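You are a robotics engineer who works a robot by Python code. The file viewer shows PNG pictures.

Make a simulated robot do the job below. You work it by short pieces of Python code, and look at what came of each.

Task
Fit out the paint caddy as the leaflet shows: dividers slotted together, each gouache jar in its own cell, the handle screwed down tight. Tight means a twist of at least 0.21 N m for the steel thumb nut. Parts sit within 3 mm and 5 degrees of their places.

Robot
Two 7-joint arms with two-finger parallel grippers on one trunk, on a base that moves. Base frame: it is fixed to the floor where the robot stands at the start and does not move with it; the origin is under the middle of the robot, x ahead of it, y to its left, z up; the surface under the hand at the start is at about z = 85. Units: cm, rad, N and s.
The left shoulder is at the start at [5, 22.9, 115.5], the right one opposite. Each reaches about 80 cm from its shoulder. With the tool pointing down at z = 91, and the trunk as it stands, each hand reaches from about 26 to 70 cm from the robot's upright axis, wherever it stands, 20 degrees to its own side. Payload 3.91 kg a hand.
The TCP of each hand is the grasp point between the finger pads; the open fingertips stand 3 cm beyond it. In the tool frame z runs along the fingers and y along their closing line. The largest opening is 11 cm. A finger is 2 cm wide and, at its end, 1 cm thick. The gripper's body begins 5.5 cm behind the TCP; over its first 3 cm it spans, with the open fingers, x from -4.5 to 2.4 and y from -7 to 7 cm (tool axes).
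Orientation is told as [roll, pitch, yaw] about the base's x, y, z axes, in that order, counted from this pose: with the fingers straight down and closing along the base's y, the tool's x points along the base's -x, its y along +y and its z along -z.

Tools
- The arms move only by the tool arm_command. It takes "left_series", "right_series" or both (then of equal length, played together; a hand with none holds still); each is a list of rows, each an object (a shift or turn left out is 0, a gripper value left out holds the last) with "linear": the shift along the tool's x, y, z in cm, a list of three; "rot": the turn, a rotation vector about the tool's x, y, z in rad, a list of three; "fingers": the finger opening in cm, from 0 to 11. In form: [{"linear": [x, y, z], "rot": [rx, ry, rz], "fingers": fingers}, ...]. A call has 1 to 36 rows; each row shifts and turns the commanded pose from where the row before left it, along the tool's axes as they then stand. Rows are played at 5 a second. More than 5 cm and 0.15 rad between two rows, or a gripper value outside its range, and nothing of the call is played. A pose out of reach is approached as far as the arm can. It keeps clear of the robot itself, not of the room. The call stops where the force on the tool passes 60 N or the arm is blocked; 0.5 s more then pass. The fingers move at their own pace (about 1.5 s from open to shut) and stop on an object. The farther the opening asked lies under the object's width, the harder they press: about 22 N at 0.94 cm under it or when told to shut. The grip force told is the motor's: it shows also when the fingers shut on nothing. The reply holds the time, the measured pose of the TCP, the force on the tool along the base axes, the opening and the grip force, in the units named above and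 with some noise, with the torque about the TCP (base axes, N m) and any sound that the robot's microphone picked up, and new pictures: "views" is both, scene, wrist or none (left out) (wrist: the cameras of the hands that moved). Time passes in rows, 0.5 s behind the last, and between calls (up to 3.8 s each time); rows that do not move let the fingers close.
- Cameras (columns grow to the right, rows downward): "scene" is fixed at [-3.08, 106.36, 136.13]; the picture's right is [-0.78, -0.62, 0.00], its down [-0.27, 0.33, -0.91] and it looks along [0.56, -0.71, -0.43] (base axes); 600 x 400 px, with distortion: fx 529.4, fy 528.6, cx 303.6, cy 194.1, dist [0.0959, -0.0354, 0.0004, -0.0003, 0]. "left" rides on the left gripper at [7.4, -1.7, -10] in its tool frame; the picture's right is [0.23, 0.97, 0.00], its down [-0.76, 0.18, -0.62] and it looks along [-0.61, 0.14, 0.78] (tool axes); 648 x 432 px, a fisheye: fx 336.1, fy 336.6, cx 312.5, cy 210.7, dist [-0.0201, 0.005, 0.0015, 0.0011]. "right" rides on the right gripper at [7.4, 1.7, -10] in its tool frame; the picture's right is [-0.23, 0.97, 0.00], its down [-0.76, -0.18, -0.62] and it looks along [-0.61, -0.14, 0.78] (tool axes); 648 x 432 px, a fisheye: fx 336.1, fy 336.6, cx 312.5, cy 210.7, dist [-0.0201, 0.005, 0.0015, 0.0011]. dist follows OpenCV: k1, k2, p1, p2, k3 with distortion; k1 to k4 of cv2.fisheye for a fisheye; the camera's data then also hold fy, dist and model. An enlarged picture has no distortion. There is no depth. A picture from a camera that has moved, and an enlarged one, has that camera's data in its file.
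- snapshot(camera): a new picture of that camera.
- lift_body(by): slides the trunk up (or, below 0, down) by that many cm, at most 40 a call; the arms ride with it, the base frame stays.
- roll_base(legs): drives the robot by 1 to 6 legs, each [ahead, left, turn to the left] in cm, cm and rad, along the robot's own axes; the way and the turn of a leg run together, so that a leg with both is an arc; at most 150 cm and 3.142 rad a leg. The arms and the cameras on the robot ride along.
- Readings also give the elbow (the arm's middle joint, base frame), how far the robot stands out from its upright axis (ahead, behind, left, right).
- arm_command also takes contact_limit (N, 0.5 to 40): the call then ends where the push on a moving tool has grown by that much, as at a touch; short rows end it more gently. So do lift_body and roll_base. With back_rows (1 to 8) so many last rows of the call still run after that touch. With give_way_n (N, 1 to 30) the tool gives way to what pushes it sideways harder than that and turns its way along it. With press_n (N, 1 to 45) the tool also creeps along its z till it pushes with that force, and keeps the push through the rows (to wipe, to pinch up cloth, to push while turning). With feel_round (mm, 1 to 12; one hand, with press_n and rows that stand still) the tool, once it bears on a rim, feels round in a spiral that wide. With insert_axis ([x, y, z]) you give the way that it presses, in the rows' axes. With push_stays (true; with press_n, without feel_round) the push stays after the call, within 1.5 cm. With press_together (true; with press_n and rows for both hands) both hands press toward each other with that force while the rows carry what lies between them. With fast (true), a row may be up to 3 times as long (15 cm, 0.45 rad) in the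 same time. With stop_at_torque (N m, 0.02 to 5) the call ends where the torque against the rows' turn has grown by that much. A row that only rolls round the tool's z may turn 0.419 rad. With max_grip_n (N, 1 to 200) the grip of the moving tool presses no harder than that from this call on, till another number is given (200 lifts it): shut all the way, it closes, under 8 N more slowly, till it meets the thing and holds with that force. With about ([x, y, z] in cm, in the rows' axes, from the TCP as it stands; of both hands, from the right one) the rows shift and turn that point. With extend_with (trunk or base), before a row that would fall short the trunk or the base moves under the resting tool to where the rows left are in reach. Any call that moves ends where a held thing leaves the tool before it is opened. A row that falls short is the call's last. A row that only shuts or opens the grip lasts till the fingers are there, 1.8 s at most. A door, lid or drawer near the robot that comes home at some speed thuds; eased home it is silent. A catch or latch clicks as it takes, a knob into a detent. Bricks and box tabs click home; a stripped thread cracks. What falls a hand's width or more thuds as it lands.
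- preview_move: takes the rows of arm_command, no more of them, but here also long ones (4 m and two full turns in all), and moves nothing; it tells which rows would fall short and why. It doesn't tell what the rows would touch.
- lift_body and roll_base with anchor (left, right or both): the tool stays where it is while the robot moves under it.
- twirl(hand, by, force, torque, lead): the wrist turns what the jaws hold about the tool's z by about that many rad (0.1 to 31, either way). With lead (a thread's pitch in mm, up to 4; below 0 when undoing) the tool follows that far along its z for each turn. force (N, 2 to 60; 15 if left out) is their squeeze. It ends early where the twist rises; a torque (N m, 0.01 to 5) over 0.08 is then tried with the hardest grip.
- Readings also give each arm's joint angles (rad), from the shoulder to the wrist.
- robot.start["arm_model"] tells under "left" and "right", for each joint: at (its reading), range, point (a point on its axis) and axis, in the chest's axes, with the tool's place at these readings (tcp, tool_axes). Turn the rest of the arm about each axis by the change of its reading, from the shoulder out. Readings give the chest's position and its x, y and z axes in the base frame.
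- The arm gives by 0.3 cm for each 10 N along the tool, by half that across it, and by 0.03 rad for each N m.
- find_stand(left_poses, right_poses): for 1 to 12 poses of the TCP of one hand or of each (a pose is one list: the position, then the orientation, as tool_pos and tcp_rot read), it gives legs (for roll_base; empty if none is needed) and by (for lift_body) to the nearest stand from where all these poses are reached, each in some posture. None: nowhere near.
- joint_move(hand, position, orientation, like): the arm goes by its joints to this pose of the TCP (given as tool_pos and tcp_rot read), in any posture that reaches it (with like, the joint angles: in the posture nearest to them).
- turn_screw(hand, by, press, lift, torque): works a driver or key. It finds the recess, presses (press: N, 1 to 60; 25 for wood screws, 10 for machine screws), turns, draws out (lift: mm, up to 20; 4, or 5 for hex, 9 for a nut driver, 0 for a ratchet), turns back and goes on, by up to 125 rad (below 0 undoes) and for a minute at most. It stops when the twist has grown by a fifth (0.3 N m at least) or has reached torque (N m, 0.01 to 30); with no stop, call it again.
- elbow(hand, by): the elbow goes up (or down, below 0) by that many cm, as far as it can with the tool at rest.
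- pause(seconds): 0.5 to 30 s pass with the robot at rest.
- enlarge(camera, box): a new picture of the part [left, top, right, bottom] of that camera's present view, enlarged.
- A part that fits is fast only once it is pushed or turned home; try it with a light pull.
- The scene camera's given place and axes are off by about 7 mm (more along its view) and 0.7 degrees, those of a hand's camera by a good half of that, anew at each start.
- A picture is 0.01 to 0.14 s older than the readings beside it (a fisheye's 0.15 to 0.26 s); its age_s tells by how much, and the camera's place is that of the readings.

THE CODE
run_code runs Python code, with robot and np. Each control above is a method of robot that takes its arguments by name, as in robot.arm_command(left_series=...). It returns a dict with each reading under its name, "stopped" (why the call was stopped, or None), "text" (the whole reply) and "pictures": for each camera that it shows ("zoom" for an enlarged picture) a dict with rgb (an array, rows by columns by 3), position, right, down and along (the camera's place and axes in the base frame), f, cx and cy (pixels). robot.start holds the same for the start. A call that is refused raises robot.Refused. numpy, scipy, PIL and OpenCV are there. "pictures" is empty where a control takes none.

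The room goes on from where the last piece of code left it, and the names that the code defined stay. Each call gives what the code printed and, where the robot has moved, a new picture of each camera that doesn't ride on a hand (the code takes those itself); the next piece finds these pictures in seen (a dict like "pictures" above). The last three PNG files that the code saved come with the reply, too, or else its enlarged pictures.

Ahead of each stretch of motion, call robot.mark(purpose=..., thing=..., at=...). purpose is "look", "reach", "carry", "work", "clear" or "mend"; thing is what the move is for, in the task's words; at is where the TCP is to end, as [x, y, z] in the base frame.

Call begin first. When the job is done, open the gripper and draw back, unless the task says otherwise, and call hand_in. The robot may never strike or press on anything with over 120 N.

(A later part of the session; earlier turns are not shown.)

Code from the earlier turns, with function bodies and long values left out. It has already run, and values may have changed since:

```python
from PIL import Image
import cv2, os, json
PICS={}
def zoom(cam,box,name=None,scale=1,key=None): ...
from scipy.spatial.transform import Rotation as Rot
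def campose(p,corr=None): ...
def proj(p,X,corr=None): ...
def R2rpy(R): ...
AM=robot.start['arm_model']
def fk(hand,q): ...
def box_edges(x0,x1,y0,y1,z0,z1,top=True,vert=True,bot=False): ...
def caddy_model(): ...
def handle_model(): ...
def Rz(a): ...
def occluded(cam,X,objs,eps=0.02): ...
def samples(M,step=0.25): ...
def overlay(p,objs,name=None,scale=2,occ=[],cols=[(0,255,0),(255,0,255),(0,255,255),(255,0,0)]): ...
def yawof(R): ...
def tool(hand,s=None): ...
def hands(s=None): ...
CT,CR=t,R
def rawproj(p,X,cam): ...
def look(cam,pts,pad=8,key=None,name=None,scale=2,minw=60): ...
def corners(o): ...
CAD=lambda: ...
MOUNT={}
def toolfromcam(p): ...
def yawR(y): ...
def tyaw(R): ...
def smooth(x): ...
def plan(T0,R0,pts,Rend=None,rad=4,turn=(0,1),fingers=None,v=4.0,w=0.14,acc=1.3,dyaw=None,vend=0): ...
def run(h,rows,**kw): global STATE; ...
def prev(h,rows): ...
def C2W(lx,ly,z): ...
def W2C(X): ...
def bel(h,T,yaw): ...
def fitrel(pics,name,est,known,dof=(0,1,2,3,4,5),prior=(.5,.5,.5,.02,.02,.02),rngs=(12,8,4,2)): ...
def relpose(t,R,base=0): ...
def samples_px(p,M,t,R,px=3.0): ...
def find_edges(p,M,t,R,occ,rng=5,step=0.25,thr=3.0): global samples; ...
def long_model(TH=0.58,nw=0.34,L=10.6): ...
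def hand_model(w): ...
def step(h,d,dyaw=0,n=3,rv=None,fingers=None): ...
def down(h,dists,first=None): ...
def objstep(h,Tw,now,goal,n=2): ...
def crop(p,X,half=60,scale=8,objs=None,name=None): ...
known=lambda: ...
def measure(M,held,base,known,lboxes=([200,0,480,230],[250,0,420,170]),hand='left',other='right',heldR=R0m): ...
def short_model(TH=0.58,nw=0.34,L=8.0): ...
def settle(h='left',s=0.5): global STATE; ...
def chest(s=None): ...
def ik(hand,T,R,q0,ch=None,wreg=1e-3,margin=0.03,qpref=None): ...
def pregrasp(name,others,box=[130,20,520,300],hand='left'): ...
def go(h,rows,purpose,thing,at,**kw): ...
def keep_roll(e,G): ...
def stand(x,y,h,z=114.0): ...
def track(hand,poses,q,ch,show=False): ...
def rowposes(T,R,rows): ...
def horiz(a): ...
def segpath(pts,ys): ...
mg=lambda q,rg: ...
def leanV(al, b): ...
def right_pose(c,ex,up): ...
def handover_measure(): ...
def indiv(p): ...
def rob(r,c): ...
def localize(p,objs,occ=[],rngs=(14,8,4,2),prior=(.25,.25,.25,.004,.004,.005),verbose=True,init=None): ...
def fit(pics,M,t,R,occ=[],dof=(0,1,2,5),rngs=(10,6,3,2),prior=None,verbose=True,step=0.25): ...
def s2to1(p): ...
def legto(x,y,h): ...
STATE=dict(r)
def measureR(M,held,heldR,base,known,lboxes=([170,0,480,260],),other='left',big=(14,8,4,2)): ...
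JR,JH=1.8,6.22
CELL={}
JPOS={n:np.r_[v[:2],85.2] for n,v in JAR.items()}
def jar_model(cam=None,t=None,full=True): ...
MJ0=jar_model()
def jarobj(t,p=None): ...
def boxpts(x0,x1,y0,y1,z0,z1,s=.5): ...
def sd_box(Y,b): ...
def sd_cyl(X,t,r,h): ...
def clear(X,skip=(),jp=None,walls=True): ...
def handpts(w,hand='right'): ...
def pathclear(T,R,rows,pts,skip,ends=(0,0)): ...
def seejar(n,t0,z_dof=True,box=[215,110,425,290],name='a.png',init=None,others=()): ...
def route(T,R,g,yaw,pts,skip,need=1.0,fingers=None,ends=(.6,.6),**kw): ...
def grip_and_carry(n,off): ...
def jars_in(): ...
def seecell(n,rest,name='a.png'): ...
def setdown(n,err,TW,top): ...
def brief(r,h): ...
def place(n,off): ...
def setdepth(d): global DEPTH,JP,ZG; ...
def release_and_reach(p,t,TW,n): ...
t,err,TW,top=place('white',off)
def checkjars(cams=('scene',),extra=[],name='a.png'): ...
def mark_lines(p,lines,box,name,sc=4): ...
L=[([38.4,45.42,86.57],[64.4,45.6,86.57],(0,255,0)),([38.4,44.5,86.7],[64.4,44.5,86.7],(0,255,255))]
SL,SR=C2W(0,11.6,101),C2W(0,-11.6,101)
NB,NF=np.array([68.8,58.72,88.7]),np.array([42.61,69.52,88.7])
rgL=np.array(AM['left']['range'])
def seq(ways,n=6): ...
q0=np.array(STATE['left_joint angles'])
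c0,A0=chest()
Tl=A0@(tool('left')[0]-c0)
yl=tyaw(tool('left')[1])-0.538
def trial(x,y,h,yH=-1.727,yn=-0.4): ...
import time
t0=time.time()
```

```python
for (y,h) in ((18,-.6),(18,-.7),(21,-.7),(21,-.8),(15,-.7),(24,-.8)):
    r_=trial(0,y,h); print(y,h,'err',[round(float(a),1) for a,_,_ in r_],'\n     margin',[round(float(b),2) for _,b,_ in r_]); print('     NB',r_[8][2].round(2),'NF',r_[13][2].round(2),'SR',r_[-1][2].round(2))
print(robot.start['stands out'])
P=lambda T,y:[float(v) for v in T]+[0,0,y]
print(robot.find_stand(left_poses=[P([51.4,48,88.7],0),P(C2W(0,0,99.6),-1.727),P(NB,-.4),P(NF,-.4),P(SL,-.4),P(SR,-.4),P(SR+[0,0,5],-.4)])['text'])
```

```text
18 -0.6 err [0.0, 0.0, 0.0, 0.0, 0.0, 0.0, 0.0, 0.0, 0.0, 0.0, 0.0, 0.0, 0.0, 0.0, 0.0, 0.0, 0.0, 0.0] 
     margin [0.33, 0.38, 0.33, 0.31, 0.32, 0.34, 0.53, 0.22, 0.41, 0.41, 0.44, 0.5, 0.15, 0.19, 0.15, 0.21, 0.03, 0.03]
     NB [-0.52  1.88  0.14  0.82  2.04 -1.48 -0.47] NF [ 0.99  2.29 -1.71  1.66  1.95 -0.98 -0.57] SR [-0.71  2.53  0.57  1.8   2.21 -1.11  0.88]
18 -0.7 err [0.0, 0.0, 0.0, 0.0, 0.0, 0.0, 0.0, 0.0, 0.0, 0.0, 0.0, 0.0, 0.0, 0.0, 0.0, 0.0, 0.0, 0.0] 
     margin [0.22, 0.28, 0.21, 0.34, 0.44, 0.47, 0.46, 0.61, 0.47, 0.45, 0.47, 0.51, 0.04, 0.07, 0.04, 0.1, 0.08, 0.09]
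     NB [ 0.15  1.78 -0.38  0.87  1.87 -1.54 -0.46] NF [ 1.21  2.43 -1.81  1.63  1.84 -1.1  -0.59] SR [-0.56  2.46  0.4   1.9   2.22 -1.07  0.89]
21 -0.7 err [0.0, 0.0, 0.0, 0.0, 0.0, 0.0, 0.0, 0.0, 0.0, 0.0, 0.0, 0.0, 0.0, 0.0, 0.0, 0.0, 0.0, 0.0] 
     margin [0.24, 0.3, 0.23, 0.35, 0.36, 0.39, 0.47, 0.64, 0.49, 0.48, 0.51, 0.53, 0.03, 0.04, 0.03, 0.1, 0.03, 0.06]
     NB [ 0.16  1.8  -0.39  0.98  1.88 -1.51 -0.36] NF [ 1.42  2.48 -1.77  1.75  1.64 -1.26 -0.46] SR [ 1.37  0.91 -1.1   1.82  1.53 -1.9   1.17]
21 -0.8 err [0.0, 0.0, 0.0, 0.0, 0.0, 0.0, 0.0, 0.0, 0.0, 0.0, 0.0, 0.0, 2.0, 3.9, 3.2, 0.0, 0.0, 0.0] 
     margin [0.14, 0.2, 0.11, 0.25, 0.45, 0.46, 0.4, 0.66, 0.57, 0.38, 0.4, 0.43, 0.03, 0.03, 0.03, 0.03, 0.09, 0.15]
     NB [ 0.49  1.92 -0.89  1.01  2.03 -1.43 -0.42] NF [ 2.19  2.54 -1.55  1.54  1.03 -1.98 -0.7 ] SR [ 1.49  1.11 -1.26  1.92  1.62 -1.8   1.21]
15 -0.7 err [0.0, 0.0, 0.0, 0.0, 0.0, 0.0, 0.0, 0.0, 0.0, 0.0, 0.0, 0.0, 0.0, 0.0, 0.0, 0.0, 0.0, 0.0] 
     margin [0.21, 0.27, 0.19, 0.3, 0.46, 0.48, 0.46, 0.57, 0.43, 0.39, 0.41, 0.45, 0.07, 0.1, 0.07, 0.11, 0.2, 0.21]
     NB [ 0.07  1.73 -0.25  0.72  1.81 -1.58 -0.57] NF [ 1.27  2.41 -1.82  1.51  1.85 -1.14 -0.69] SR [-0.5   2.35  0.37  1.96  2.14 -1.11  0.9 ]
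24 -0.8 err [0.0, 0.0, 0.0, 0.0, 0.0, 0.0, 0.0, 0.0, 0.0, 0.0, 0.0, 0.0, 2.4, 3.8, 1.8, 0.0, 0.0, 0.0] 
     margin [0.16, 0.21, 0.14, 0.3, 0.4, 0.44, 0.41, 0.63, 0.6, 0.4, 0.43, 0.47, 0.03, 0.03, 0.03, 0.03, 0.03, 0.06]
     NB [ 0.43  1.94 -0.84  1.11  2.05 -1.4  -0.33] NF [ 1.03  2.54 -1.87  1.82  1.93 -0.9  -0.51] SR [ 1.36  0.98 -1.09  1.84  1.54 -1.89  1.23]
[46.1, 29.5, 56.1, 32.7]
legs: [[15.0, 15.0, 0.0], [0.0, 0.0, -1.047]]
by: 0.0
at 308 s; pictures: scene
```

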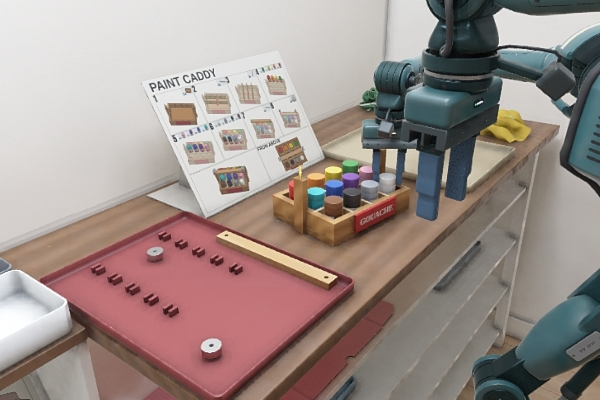

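```python
zl=zoom('left',[0,0,420,180],'a.png',1.5); zs=zoom('scene',[380,200,600,400],'b.png',1.2); print(zl['rgb'].shape,zs['rgb'].shape)
```

```text
(648, 648, 3) (396, 600, 3)
at 308 s; pictures: a.png, b.png
```

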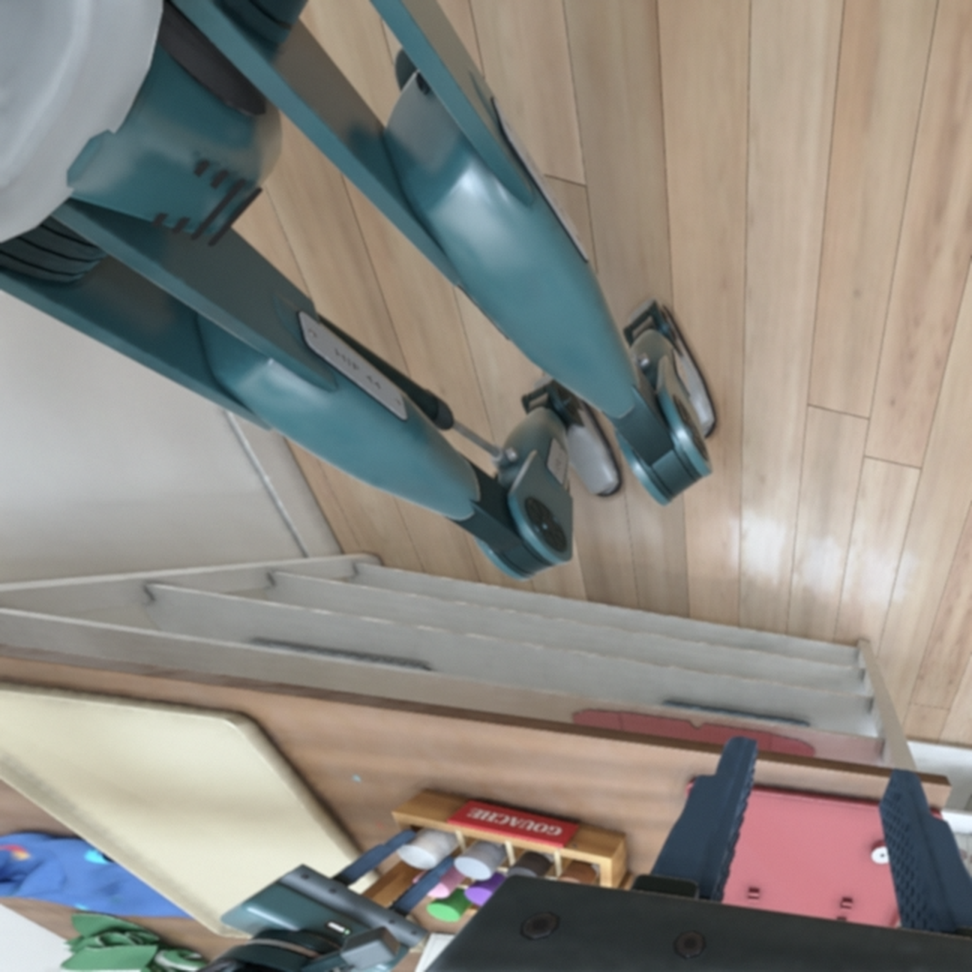

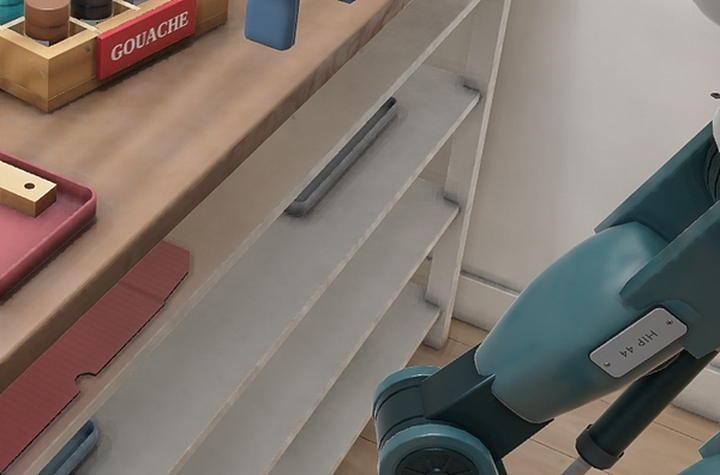

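```python
print(MOUNT)
SF=(0,16,-.65); chF=stand(*SF,113.6)
def fakepic(hand,T,R):
    m,Rm=MOUNT[hand]; Rc=R@Rm; return T+R@m,Rc
def fish(hand,T,R,X):
    c,Rc=fakepic(hand,T,R); Y=(X-c)@Rc; r=np.hypot(Y[:,0],Y[:,1]); th=np.arctan2(r,Y[:,2]); d=th*(1-.0201*th**2+.005*th**4)
    return np.stack([336.1*d*Y[:,0]/r+312.5,336.6*d*Y[:,1]/r+210.7],1)
tg=np.array([C2W(0,s*11.6,z) for s in (1,-1) for z in (96.3,98.9,100.8)]+[C2W(sx*9,sy*11.4,89.8) for sx in (1,-1) for sy in (1,-1)])
LH=(hand_model(2.6),C2W(0,0,101.5),yawR(-1.727))
qr=np.array(STATE['right_joint angles'])
for xr,yr,z in ((42,0,117),(38,0,112),(36,4,112),(38,5,116),(34,0,108)):
  for yw in (-.3,0,.4,.8):
    for pit in (0,-.3):
        T=chF[0]*[1,1,0]+Rz(SF[2])@[xr,yr,z]; R=Rz(SF[2]+yw)@Rot.from_rotvec([0,pit,0]).as_matrix()@yawR(0); c,_=fakepic('right',T,R)
        uv=fish('right',T,R,tg); inside=((uv>5)&(uv<[643,427])).all(1); o1=occluded(c,tg,[(hand_model(8),T,R)]); o2=occluded(c,tg,[LH])
        print((xr,yr,z),yw,pit,c.round(),''.join('o' if not i else 'h' if a else 'L' if b else '.' for i,a,b in zip(inside,o1,o2)))
```

```text
{'left': (array([ 7.477, -1.69 , -9.601]), array([[ 0.22 , -0.766, -0.604],
       [ 0.976,  0.172,  0.137],
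       [-0.001, -0.62 ,  0.785]])), 'right': (array([  7.207,   1.388, -10.051]), array([[-0.224, -0.757, -0.614],
       [ 0.974, -0.174, -0.142],
       [ 0.   , -0.63 ,  0.776]]))}
(42, 0, 117) -0.3 0 [ 30.  -3. 127.] ooooooo.oo
(42, 0, 117) -0.3 -0.3 [ 29.  -1. 124.] oooooooooo
(42, 0, 117) 0 0 [ 29.  -4. 127.] ooo...o.oo
(42, 0, 117) 0 -0.3 [ 26.  -2. 124.] ooooo.o.oo
(42, 0, 117) 0.4 0 [ 27.  -6. 127.] ooo...L...
(42, 0, 117) 0.4 -0.3 [ 24.  -6. 124.] ooo.....oo
(42, 0, 117) 0.8 0 [ 26.  -9. 127.] hhhhhhhh..
(42, 0, 117) 0.8 -0.3 [ 23. -10. 124.] ..L....h..
(38, 0, 112) -0.3 0 [ 27.  -0. 122.] ooo...o.oo
(38, 0, 112) -0.3 -0.3 [ 26.   2. 119.] ooooooo.oo
(38, 0, 112) 0 0 [ 25.  -2. 122.] ooo...o.o.
(38, 0, 112) 0 -0.3 [ 23.   0. 119.] ooo...o.oo
(38, 0, 112) 0.4 0 [ 24.  -4. 122.] ooo..h..o.
(38, 0, 112) 0.4 -0.3 [ 21.  -3. 119.] ooo...L.o.
(38, 0, 112) 0.8 0 [ 23.  -7. 122.] hhhhhhhh..
(38, 0, 112) 0.8 -0.3 [ 20.  -7. 119.] .hhhhh.h..
(36, 4, 112) -0.3 0 [ 28.   4. 122.] ooo...o.oo
(36, 4, 112) -0.3 -0.3 [ 26.   6. 119.] oooo..o.oo
(36, 4, 112) 0 0 [ 26.   3. 122.] ooo...o.o.
(36, 4, 112) 0 -0.3 [ 24.   4. 119.] ooo...o.oo
(36, 4, 112) 0.4 0 [ 24.   1. 122.] ooo..hLh..
(36, 4, 112) 0.4 -0.3 [ 22.   1. 119.] .oo...L...
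(36, 4, 112) 0.8 0 [ 24.  -2. 122.] hhhhhhhh.h
(36, 4, 112) 0.8 -0.3 [ 21.  -3. 119.] ..hhhhL...
(38, 5, 116) -0.3 0 [ 30.   4. 126.] ooo...o.oo
(38, 5, 116) -0.3 -0.3 [ 29.   6. 123.] oooooooooo
(38, 5, 116) 0 0 [ 28.   2. 126.] ooo...L.oo
(38, 5, 116) 0 -0.3 [ 26.   4. 123.] ooo...o.oo
(38, 5, 116) 0.4 0 [ 27.   0. 126.] .oo....h..
(38, 5, 116) 0.4 -0.3 [ 24.   1. 123.] ..o...L.oo
(38, 5, 116) 0.8 0 [ 26.  -3. 126.] hhhhhhh...
(38, 5, 116) 0.8 -0.3 [ 23.  -3. 123.] ..Lhhh....
(34, 0, 108) -0.3 0 [ 24.   2. 118.] ooo.ooo.oo
(34, 0, 108) -0.3 -0.3 [ 22.   4. 115.] ooo.ooo.oo
(34, 0, 108) 0 0 [ 22.   1. 118.] ooo...o.o.
(34, 0, 108) 0 -0.3 [ 20.   2. 115.] ooo...o.oo
(34, 0, 108) 0.4 0 [ 20.  -1. 118.] ooohhhLho.
(34, 0, 108) 0.4 -0.3 [ 18.  -1. 115.] ooo..h..o.
(34, 0, 108) 0.8 0 [ 20.  -4. 118.] hhhhhhhhhh
(34, 0, 108) 0.8 -0.3 [ 17.  -5. 115.] hhhhhhh...
at 308 s; pictures: none, as the robot has not moved
```

```python
LH2=(hand_model(2.6),C2W(0,0,102.8),yawR(-1.727))
c0,A0=chest(); h0=np.arctan2(A0[0,1],A0[0,0])
for xr,yr,z in ((42,0,115),(42,-3,115),(40,0,114),(44,0,115)):
  for yw in (.5,.6,.7):
    for pit in (-.3,-.45):
        T=chF[0]*[1,1,0]+Rz(SF[2])@[xr,yr,z]; R=Rz(SF[2]+yw)@Rot.from_rotvec([0,pit,0]).as_matrix()@yawR(0); c,_=fakepic('right',T,R)
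        uv=fish('right',T,R,tg); inside=((uv>5)&(uv<[643,427])).all(1); o1=occluded(c,tg,[(hand_model(8),T,R)]); o2=occluded(c,tg,[LH2])
        w,qs,el=track('right',[(T,R)],qr,chF)
        print((xr,yr,z),yw,pit,c.round(),''.join('o' if not i else 'h' if a else 'L' if b else '.' for i,a,b in zip(inside,o1,o2)),round(w,1),qs[-1].round(2))
```

```text
(42, 0, 115) 0.5 -0.3 [ 24.  -7. 122.] ooo....... 0.0 [ 1.84  0.31 -1.24  1.73 -1.5   1.76 -2.19]
(42, 0, 115) 0.5 -0.45 [ 23.  -6. 121.] ooo.....oo 0.0 [ 1.85  0.37 -1.26  1.85 -1.58  1.65 -2.13]
(42, 0, 115) 0.6 -0.3 [ 24.  -8. 122.] ..o....... 0.0 [ 1.82  0.32 -1.22  1.73 -1.49  1.75 -2.29]
(42, 0, 115) 0.6 -0.45 [ 23.  -7. 121.] .........o 0.0 [ 1.83  0.39 -1.24  1.85 -1.57  1.63 -2.24]
(42, 0, 115) 0.7 -0.3 [ 24.  -9. 122.] .......h.. 0.0 [ 1.81  0.32 -1.21  1.73 -1.48  1.74 -2.4 ]
(42, 0, 115) 0.7 -0.45 [ 23.  -9. 121.] .......... 0.0 [ 1.81  0.4  -1.22  1.85 -1.55  1.61 -2.35]
(42, -3, 115) 0.5 -0.3 [ 22.  -9. 122.] ooo.....o. 0.0 [ 1.82  0.4  -1.22  1.79 -1.48  1.77 -2.22]
(42, -3, 115) 0.5 -0.45 [ 21.  -9. 121.] ooo.....oo 0.0 [ 1.84  0.46 -1.24  1.91 -1.57  1.66 -2.17]
(42, -3, 115) 0.6 -0.3 [ 22. -10. 122.] ..o....... 0.0 [ 1.8   0.4  -1.2   1.79 -1.47  1.77 -2.32]
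(42, -3, 115) 0.6 -0.45 [ 21. -10. 121.] ..o....... 0.0 [ 1.81  0.48 -1.22  1.91 -1.55  1.64 -2.28]
(42, -3, 115) 0.7 -0.3 [ 22. -11. 122.] .......h.. 0.0 [ 1.79  0.41 -1.18  1.78 -1.46  1.76 -2.43]
(42, -3, 115) 0.7 -0.45 [ 21. -11. 121.] .......... 0.0 [ 1.79  0.49 -1.19  1.9  -1.53  1.63 -2.39]
(40, 0, 114) 0.5 -0.3 [ 22.  -5. 121.] .oo....... 0.0 [ 1.82  0.32 -1.23  1.82 -1.49  1.76 -2.12]
(40, 0, 114) 0.5 -0.45 [ 21.  -5. 120.] .oo......o 0.0 [ 1.84  0.38 -1.26  1.94 -1.58  1.65 -2.06]
(40, 0, 114) 0.6 -0.3 [ 22.  -6. 121.] .......... 0.0 [ 1.81  0.33 -1.22  1.82 -1.48  1.75 -2.22]
(40, 0, 114) 0.6 -0.45 [ 21.  -6. 120.] .......... 0.0 [ 1.82  0.4  -1.24  1.94 -1.57  1.63 -2.17]
(40, 0, 114) 0.7 -0.3 [ 22.  -7. 121.] .......h.. 0.0 [ 1.79  0.34 -1.2   1.81 -1.48  1.74 -2.33]
(40, 0, 114) 0.7 -0.45 [ 21.  -7. 120.] .......... 0.0 [ 1.8   0.41 -1.22  1.93 -1.55  1.61 -2.29]
(44, 0, 115) 0.5 -0.3 [ 25.  -8. 122.] ooo......o 0.0 [ 1.83  0.3  -1.25  1.66 -1.51  1.75 -2.25]
(44, 0, 115) 0.5 -0.45 [ 24.  -8. 121.] ooo.....oo 0.0 [ 1.85  0.36 -1.28  1.79 -1.6   1.63 -2.2 ]
(44, 0, 115) 0.6 -0.3 [ 25.  -9. 122.] .oo....... 0.0 [ 1.82  0.31 -1.24  1.66 -1.51  1.74 -2.36]
(44, 0, 115) 0.6 -0.45 [ 24.  -9. 121.] .oo......o 0.0 [ 1.83  0.38 -1.26  1.79 -1.58  1.61 -2.3 ]
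(44, 0, 115) 0.7 -0.3 [ 25. -10. 122.] .......... 0.0 [ 1.81  0.31 -1.22  1.65 -1.49  1.73 -2.46]
(44, 0, 115) 0.7 -0.45 [ 24. -10. 121.] .........o 0.0 [ 1.81  0.39 -1.24  1.78 -1.56  1.6  -2.42]
at 308 s; pictures: none, as the robot has not moved
```

```python
robot.mark(purpose='carry',thing='white gouache jar',at=(TW[0]+CR@[.04,.14,0]).round(1).tolist())
run('right',step('right',CR@[.04,.14,0],n=2)); settle('right')
t,err,TW,top=seecell('white',top+[0,0,JH],name=None)
assert np.abs(err[:2]).max()<.16
JPOS['white']=np.r_[t[:2],86.2]
T,R=tool('right')
gp=c0*[1,1,0]+Rz(h0)@[40,0,114]; Rg=Rz(h0+.62)@Rot.from_rotvec([0,-.35,0]).as_matrix()@yawR(0)
rows=plan(T,R,[T+[0,0,13],gp],Rg,rad=6,turn=(.2,1),fingers=[(.35,8.0)],dyaw=h0+.62-tyaw(R))
print(len(rows),pathclear(T,R,rows,handpts(4.3),(),(.15,0)))
print(robot.preview_move(right_series=rows)['text'][:400])
```

```text
t 308.4 right [46.42, 16.09, 93.92] [0.002, 0.0, -0.954] F [0.7, 0.7, -1.1] M [0.01, -0.03, 0.01] w 3.52 g 22.1
t 308.9 right [46.41, 16.09, 93.89] [0.002, 0.0, -0.954] F [-0.01, 0.04, -0.82] M [0.01, -0.01, -0.02] w 3.52 g 22.2
  loc right n 828 med 0.18 [-0.2546, 0.1594, -0.0429, -0.0001, 0.0012, 0.0007]
  fit n [246] med 0.34
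  jar top in tool [0.134 0.002 1.321] off cell [-0.068 -0.043  0.28 ] tool [46.443 16.273 94.022] [-0.002 -0.001 -0.949]
22 5.331844432358194
every row is in reach
at 309 s; pictures: scene, 775_zoom.png, 776_zoom.png
```

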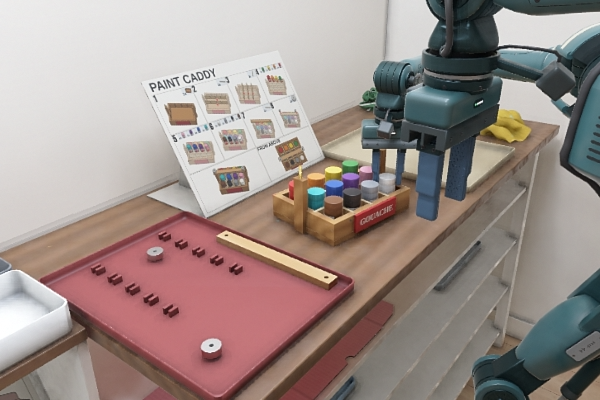

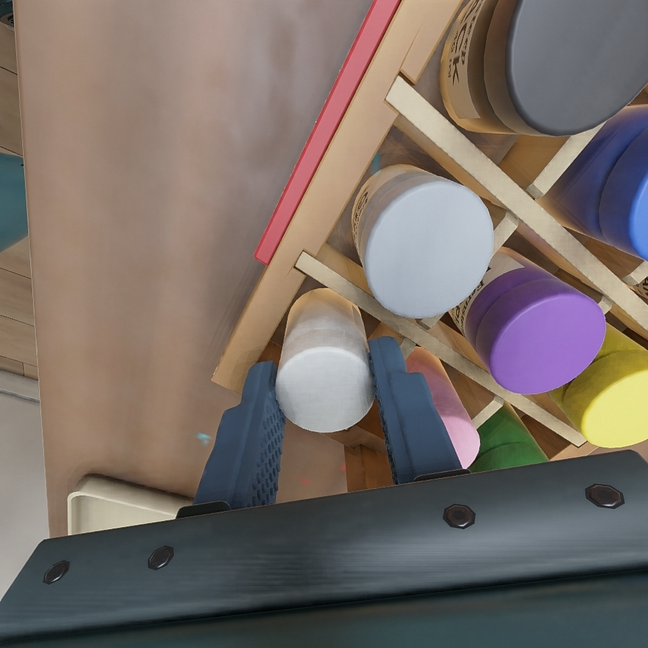

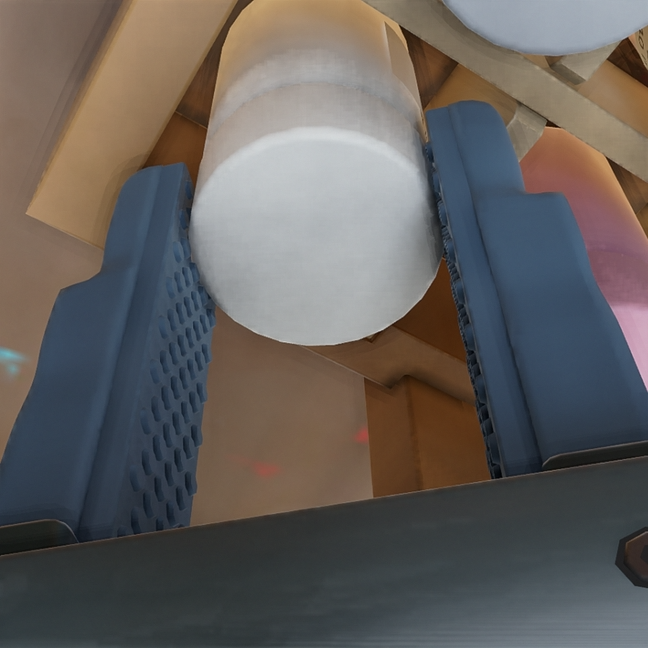

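```python
robot.mark(purpose='clear',thing='white gouache jar',at=gp.round(1).tolist())
run('right',[{'fingers':4.3}])
go('right',rows,'clear','white gouache jar',gp)
leg=legto(*SF); print(leg)
robot.mark(purpose='reach',thing='handle',at=(chF[0]+chF[1].T@Tl).round(1).tolist())
r=robot.roll_base(legs=[leg]); STATE=dict(r); brief(r,'left'); settle('left'); brief(STATE,'right'); print(chest(),STATE['robot x, y, heading'],STATE['left_joint angles'])
for cam,nm in (('left','a.png'),('right','b.png')):
    look(cam,corners(CAD()),pad=10,name=nm,scale=1.4)
```

```text
t 309.5 right [46.41, 16.09, 93.89] [0.002, 0.0, -0.954] F [0.07, 0.17, -0.27] M [0.0, 0.02, 0.0] w 4.3 g 0.1
t 314.4 right [34.45, 32.37, 113.93] [-0.005, -0.35, 1.158] F [0.3, -0.9, -0.4] M [0.04, 0.03, 0.01] w 7.99 g 0.0
[-0.3070412048454637, 4.308525026905838, -1.187195143455042]
t 317.8 left [48.49, 16.41, 113.9] [0.001, -0.005, -1.258] F [0.7, 1.2, 0.2] M [0.03, 0.01, 0.02] w 5.03 g 0.1
t 318.3 left [48.48, 16.38, 113.91] [0.001, -0.005, -1.258] F [-0.19, 0.3, 0.12] M [-0.01, -0.03, 0.0] w 5.03 g 0.0
t 318.3 right [31.78, -8.61, 113.99] [-0.003, -0.349, -0.036] F [-0.07, 0.05, 0.31] M [0.01, -0.04, 0.04] w 7.99 g 0.1
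(array([  0.17,  15.92, 113.7 ]), array([[ 0.79 , -0.612,  0.   ],
       [ 0.612,  0.79 ,  0.   ],
       [ 0.   ,  0.   ,  1.   ]])) [0.44, 16.2, -0.661] [-0.236, 2.323, 0.478, 1.901, 2.306, -1.461, -0.031]
at 318 s; pictures: scene, a.png, b.png
```

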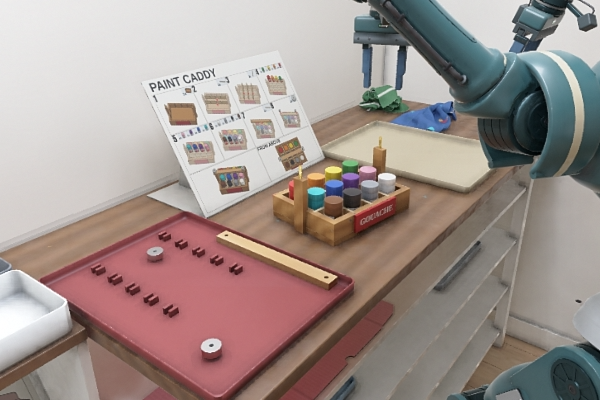

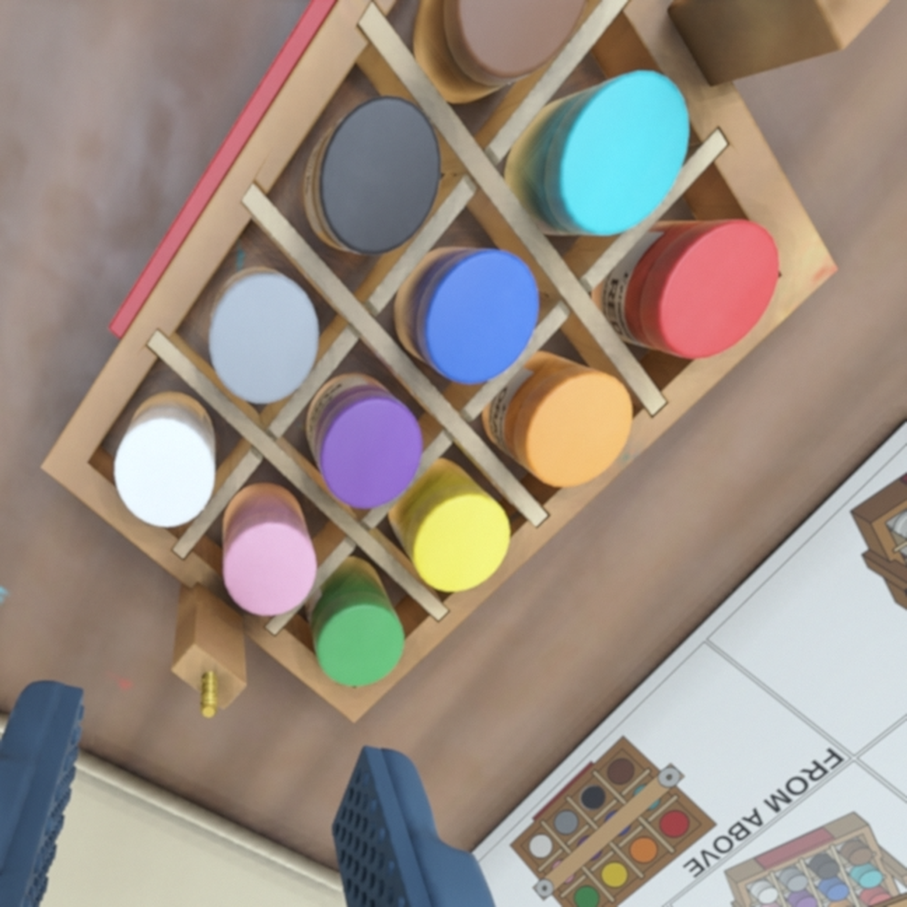

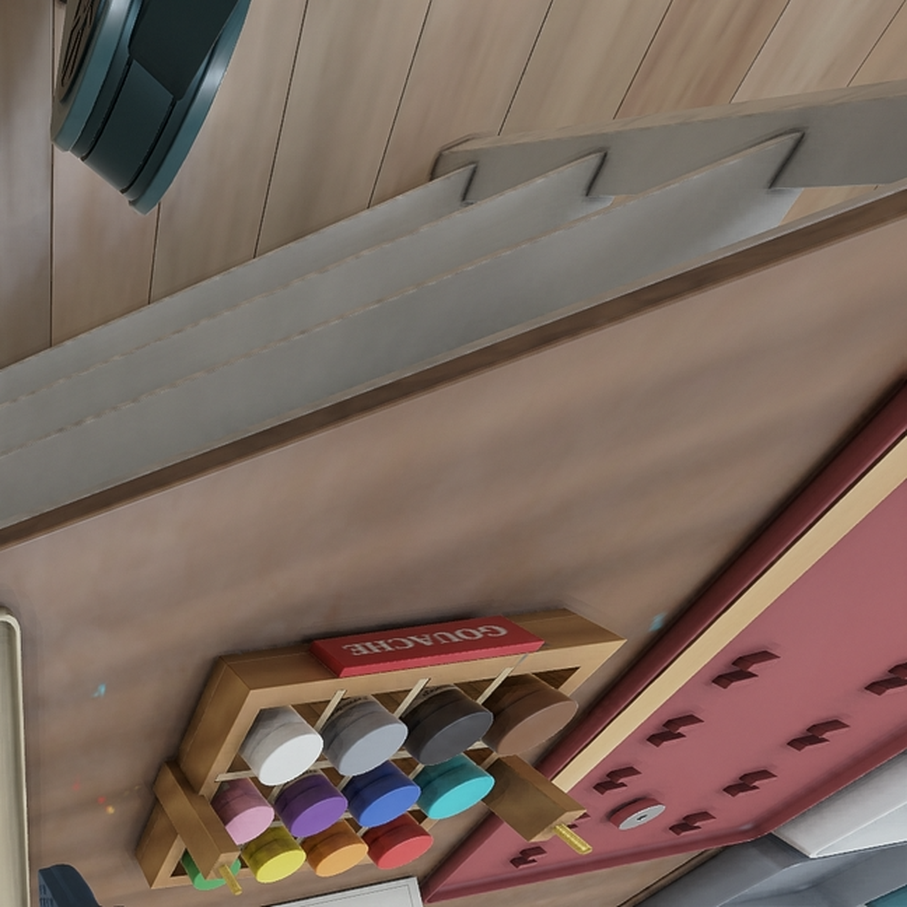

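```python
def checkjars(cams=('left','right','scene'),extra=[],name='a.png',names=None):
    MB=MJ0['B'].copy(); MB[:,5]=JH-.2; M=dict(E=MJ0['E'][:32],B=MB)
    J=lambda skip=None:[(M,JPOS[k],np.eye(3)) for k in JPOS if k!=skip]
    ps=[]
    for cam in cams:
        s=look(cam,corners(CAD()),pad=4); localize(s,known(),occ=J()+extra,rngs=(14,8,5,3,2),prior=(.4,.4,.4,.008,.008,.008)); ps.append(s)
    out={}
    for n in names or CELL:
        t0_,_=fit(ps[:1],M,JPOS[n],np.eye(3),occ=J(n)+known()+extra,dof=(0,1),rngs=(5,3,2),prior=(.5,.5,.1,1,1,1),verbose=False)
        t1,_=fit(ps,M,JPOS[n],np.eye(3),occ=J(n)+known()+extra,dof=(0,1,2),rngs=(5,3,2),prior=(.5,.5,.2,1,1,1),verbose=False)
        out[n]=t1; print(n.ljust(7),'first cam',(W2C(t0_)[:2]-CELL[n]).round(2),'all',(W2C(t1)-np.r_[CELL[n],1.2]).round(2),' when placed',(W2C(JPOS[n])[:2]-CELL[n]).round(2))
    overlay(ps[0],[(M,out[n],np.eye(3)) for n in out]+known(),name,1.5,occ=extra,cols=[(0,255,0)])
    return out,ps
o,ps=checkjars()
zt=look('scene',[[44,50,85],[64,50,85],[44,56,85],[64,56,86]],pad=10,name='b.png',scale=1.5)
```

```text
loc left n 1961 med 0.29 [0.0797, 0.1158, -0.1682, -0.0012, -0.0017, 0.0011]
  loc right n 454 med 0.19 [-0.0001, -0.0253, -0.0514, 0.0012, -0.0003, -0.0015]
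  loc scene n 729 med 0.31 [0.0646, -0.1765, 0.2062, 0.0023, 0.0011, 0.0002]
red     first cam [-0.04 -0.11] all [-0.01 -0.09 -0.07]  when placed [-0.03 -0.08]
orange  first cam [-0.03 -0.09] all [-0.   -0.08 -0.07]  when placed [-0.01 -0.07]
yellow  first cam [-0.14 -0.06] all [-0.12  0.   -0.06]  when placed [-0.12  0.01]
green   first cam [-0.12 -0.15] all [-0.08 -0.16 -0.08]  when placed [-0.07 -0.08]
teal    first cam [-0.07 -0.22] all [-0.06 -0.21 -0.05]  when placed [-0.05 -0.04]
blue    first cam [-0.06 -0.21] all [-0.04 -0.2  -0.06]  when placed [-0.12 -0.03]
purple  first cam [ 0.14 -0.1 ] all [ 0.16 -0.1  -0.08]  when placed [0.08 0.03]
pink    first cam [ 0.08 -0.27] all [ 0.11 -0.25 -0.07]  when placed [ 0.01 -0.07]
brown   first cam [0.13 0.04] all [ 0.12  0.05 -0.08]  when placed [0.07 0.01]
black   first cam [ 0.05 -0.03] all [ 0.06 -0.   -0.07]  when placed [ 0.01 -0.01]
grey    first cam [0.07 0.02] all [ 0.08  0.02 -0.06]  when placed [0.02 0.06]
white   first cam [-0.02 -0.14] all [-0.02 -0.15 -0.05]  when placed [-0.07 -0.04]
at 318 s; pictures: a.png, b.png
```

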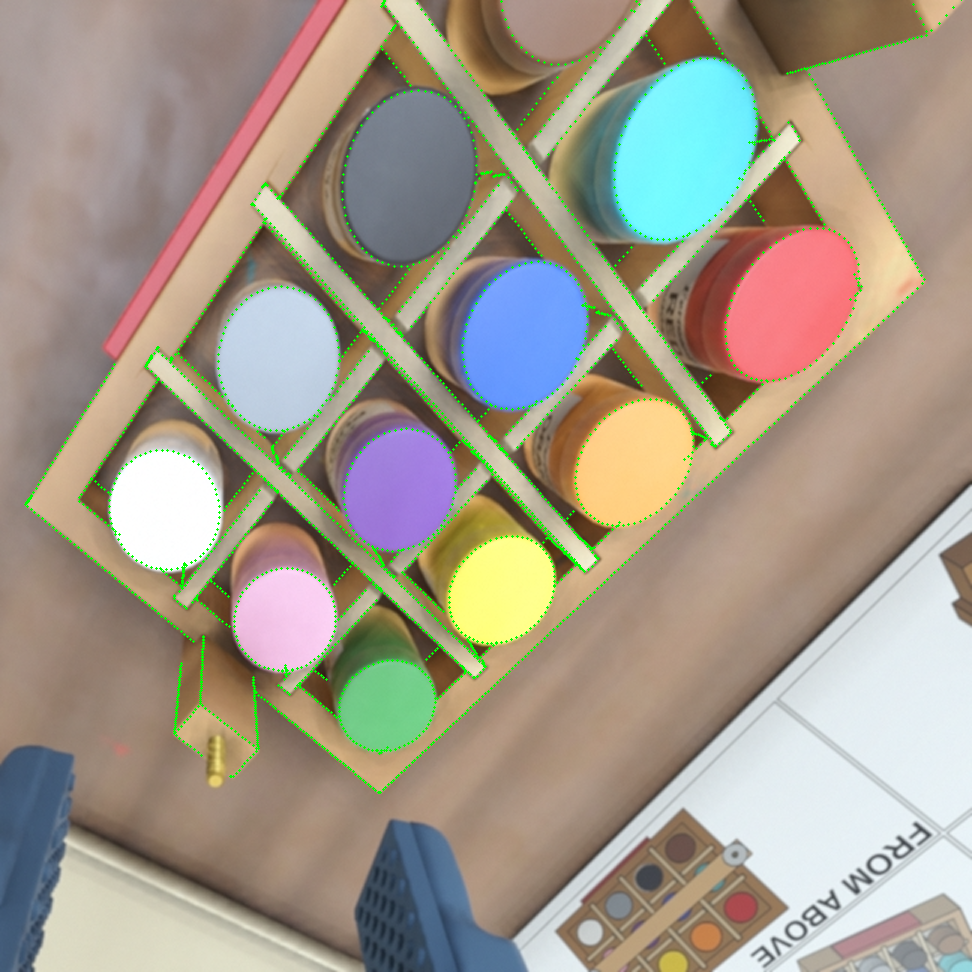

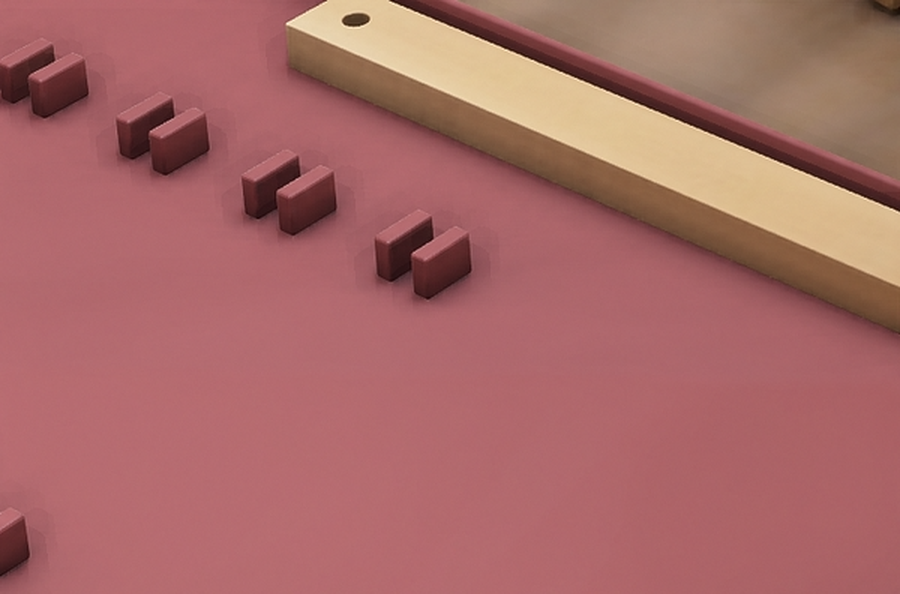

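```python
MB=MJ0['B'].copy(); MB[:,5]=JH-.2; MR=dict(E=MJ0['E'][:32],B=MB)
for n in o: JPOS[n]=np.r_[o[n][:2],86.2]
def closejar(n,cam='left',init=None,name=None,extra=[]):
    J=lambda skip=None:[(MR,JPOS[k]-[0,0,.06],np.eye(3)) for k in JPOS if k!=skip]
    s=look(cam,[C2W(CELL[n][0]+a,CELL[n][1]+b,z) for a in(-4,4) for b in (-4,4) for z in (89.8,92.4)],pad=0)
    localize(s,known(),occ=J()+extra,rngs=(10,6,4,3),prior=(.4,.4,.1,.002,.002,.004),init=init,verbose=False)
    t1,_=fit([s],MR,JPOS[n]-[0,0,.06],np.eye(3),occ=J(n)+known()+extra,dof=(0,1),rngs=(8,5,3),verbose=False)
    if name: overlay(s,[(MR,t1,np.eye(3)),(MR,C2W(*CELL[n],86.14),np.eye(3))]+known(),name,1.5,occ=J(n)+extra,cols=[(0,255,0),(255,0,0)]+[(0,0,255)]*6)
    return W2C(t1)[:2]-CELL[n]
for n,nm in (('pink','a.png'),('blue','b.png'),('teal','c.png'),('purple',None),('green',None),('white',None)):
    e=np.array([closejar(n,init=ps[0]['dpose'],name=nm) for _ in range(2)]); print(n,e.round(3).tolist(),np.linalg.norm(e,axis=1).round(2))
```

```text
pink [[0.131, -0.227], [0.133, -0.226]] [0.26 0.26]
blue [[-0.017, -0.231], [-0.013, -0.229]] [0.23 0.23]
teal [[-0.017, -0.27], [-0.018, -0.268]] [0.27 0.27]
purple [[0.171, -0.102], [0.173, -0.102]] [0.2 0.2]
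green [[-0.064, -0.18], [-0.064, -0.18]] [0.19 0.19]
white [[-0.006, -0.163], [-0.005, -0.171]] [0.16 0.17]
at 318 s; pictures: a.png, b.png, c.png
```

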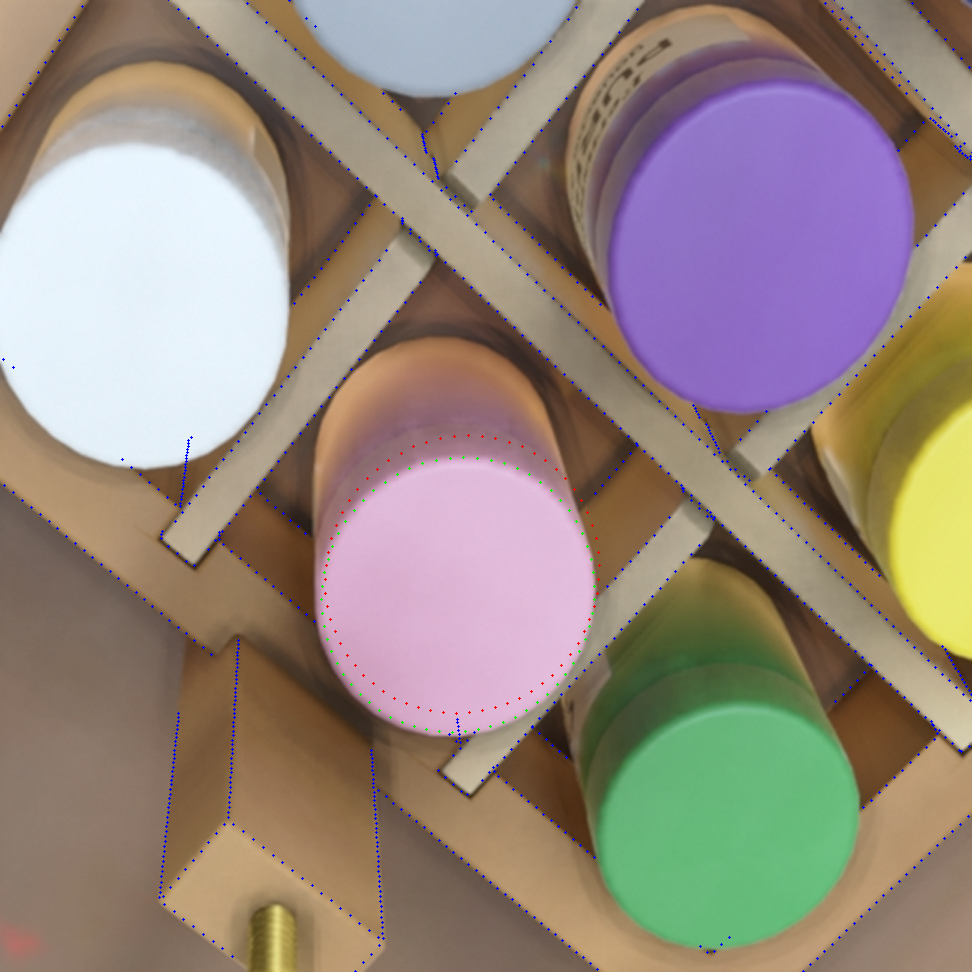

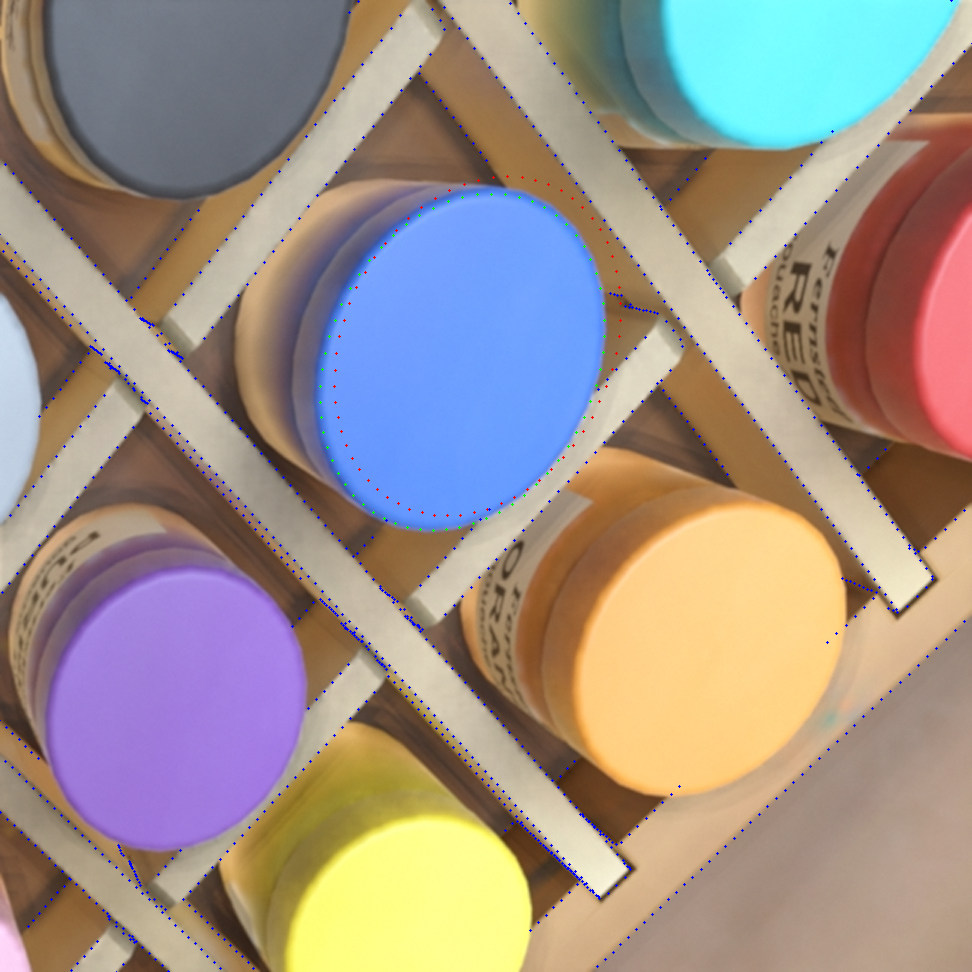

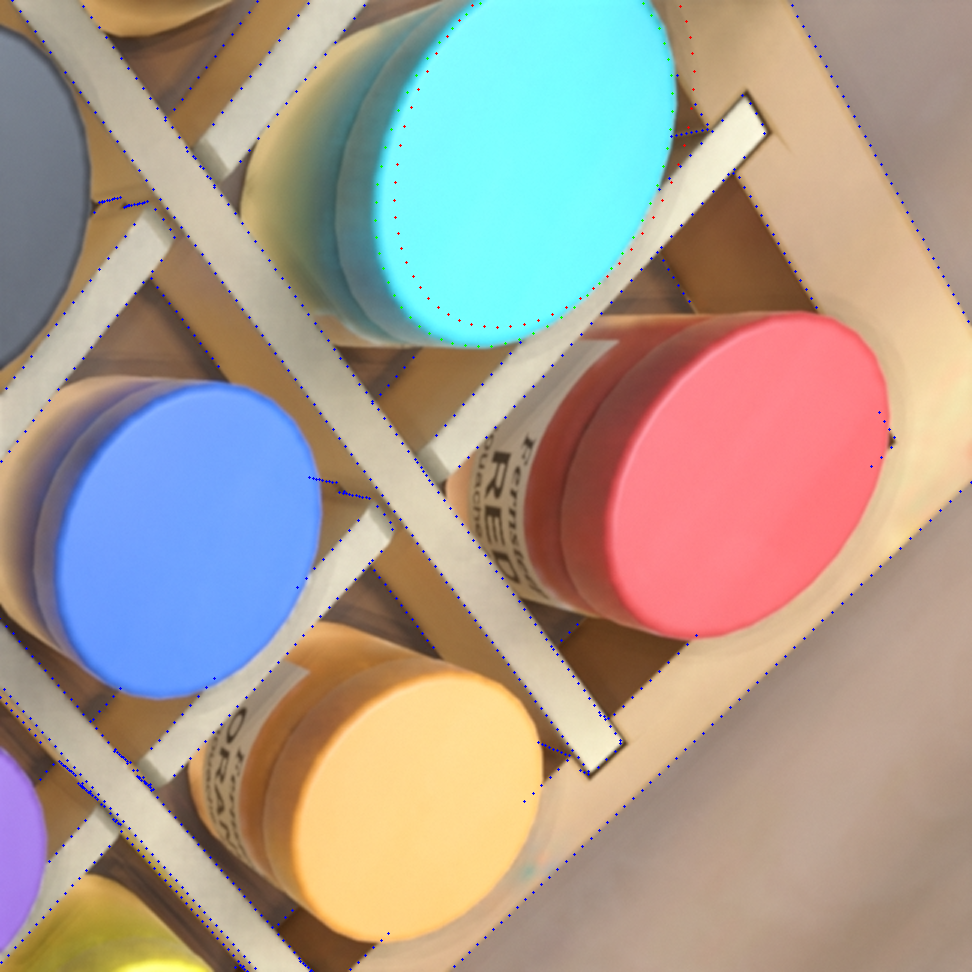

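```python
Tw,Rw=toolfromcam(ps[0]); print(Tw,R2rpy(Rw),tool('left')[0])
for yw in (-1.15,-1.05,-.95):
    print(yw,[round(clear(handpts(w)@yawR(yw).T+np.r_[JPOS['pink'][:2],94.1],('pink',)),2) for w in (3.6,4.4,4.8)])
R=Rz(tyaw(Rw)-tyaw(tool('left')[1]))@tool('left')[1]
g=np.r_[JPOS['pink'][:2],96.6]
rows=plan(Tw,R,[g+[0,0,6],g],yawR(-1.05),rad=5,turn=(0,.7),fingers=[(.1,4.7)])
print(len(rows),pathclear(Tw,R,rows,handpts(5.0),()))
go('left',rows,'mend','pink gouache jar',g); settle('left')
DPL=ps[0]['dpose'].copy()
def leftjar(n,zfree=False,name='a.png',rngs=(12,7,4,2),others=()):
    global DPL
    J=lambda skip=None:[(MR,JPOS[k]-[0,0,.06],np.eye(3)) for k in JPOS if k!=skip]
    w=zoom('left',[110,0,520,290]); w['hands']=hands()
    DPL=localize(w,known(),occ=J(),rngs=rngs,init=DPL,prior=(.4,.4,.4,.005,.005,.006)); Tw,Rw=toolfromcam(w); out={}
    for k in (n,)+tuple(others):
        t1,_=fit([w],MR,JPOS[k]-[0,0,.06],np.eye(3),occ=J(k)+known(),dof=(0,1),rngs=(8,5,3,2),verbose=False); out[k]=t1
        print('  ',k,'off cell',(W2C(t1)[:2]-CELL[k]).round(2))
    print('   tool',Tw,R2rpy(Rw),'top in tool',Rw.T@(out[n]+[0,0,JH]-Tw))
    if name: overlay(w,[(MR,t1,np.eye(3)) for t1 in out.values()]+known(),name,1.5,occ=[j for j,k in zip(J(),JPOS) if k not in out],cols=[(0,255,0)])
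    return out,Tw,Rw,w
out,Tw,Rw,w=leftjar('pink',others=('purple','blue','teal','white','grey'))
```

```text
[ 48.394  16.637 113.795] [ 0.003 -0.01  -1.253] [ 48.48  16.38 113.91]
-1.15 [np.float64(0.4), np.float64(0.16), np.float64(0.07)]
-1.05 [np.float64(0.4), np.float64(0.3), np.float64(0.35)]
-0.95 [np.float64(0.2), np.float64(0.04), np.float64(0.11)]
8 0.422261419550322
t 320.2 left [51.81, 15.16, 96.68] [0.0, 0.001, -1.054] F [0.2, -0.8, -0.7] M [0.03, 0.01, 0.04] w 4.76 g 0.1
t 320.7 left [51.76, 15.16, 96.69] [0.0, 0.001, -1.054] F [-0.02, 0.21, -0.04] M [-0.02, 0.01, -0.02] w 4.76 g 0.1
  loc left n 1445 med 0.34 [0.0902, 0.017, -0.0411, -0.0031, 0.0022, -0.0003]
   pink off cell [ 0.13 -0.21]
   purple off cell [ 0.18 -0.07]
   blue off cell [-0.02 -0.21]
Traceback (most recent call last):
  File "code109", line 21, in <module>
    out,Tw,Rw,w=leftjar('pink',others=('purple','blue','teal','white','grey'))
                ~~~~~~~^^^^^^^^^^^^^^^^^^^^^^^^^^^^^^^^^^^^^^^^^^^^^^^^^^^^^^^
  File "code109", line 16, in leftjar
    t1,_=fit([w],MR,JPOS[k]-[0,0,.06],np.eye(3),occ=J(k)+known(),dof=(0,1),rngs=(8,5,3,2),verbose=False); out[k]=t1
         ~~~^^^^^^^^^^^^^^^^^^^^^^^^^^^^^^^^^^^^^^^^^^^^^^^^^^^^^^^^^^^^^^^^^^^^^^^^^^^^^^^^^^^^^^^^^^^^
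  File "code68", line 26, in fit
    s=least_squares(f,np.zeros(len(dof)),x_scale=[1 if k<3 else .1 for k in dof]); t,R=ap(s.x)
  File "code68", line 25, in f
    return np.concatenate(r)
           ~~~~~~~~~~~~~~^^^
ValueError: need at least one array to concatenate
at 321 s; pictures: scene, 824_zoom.png
```

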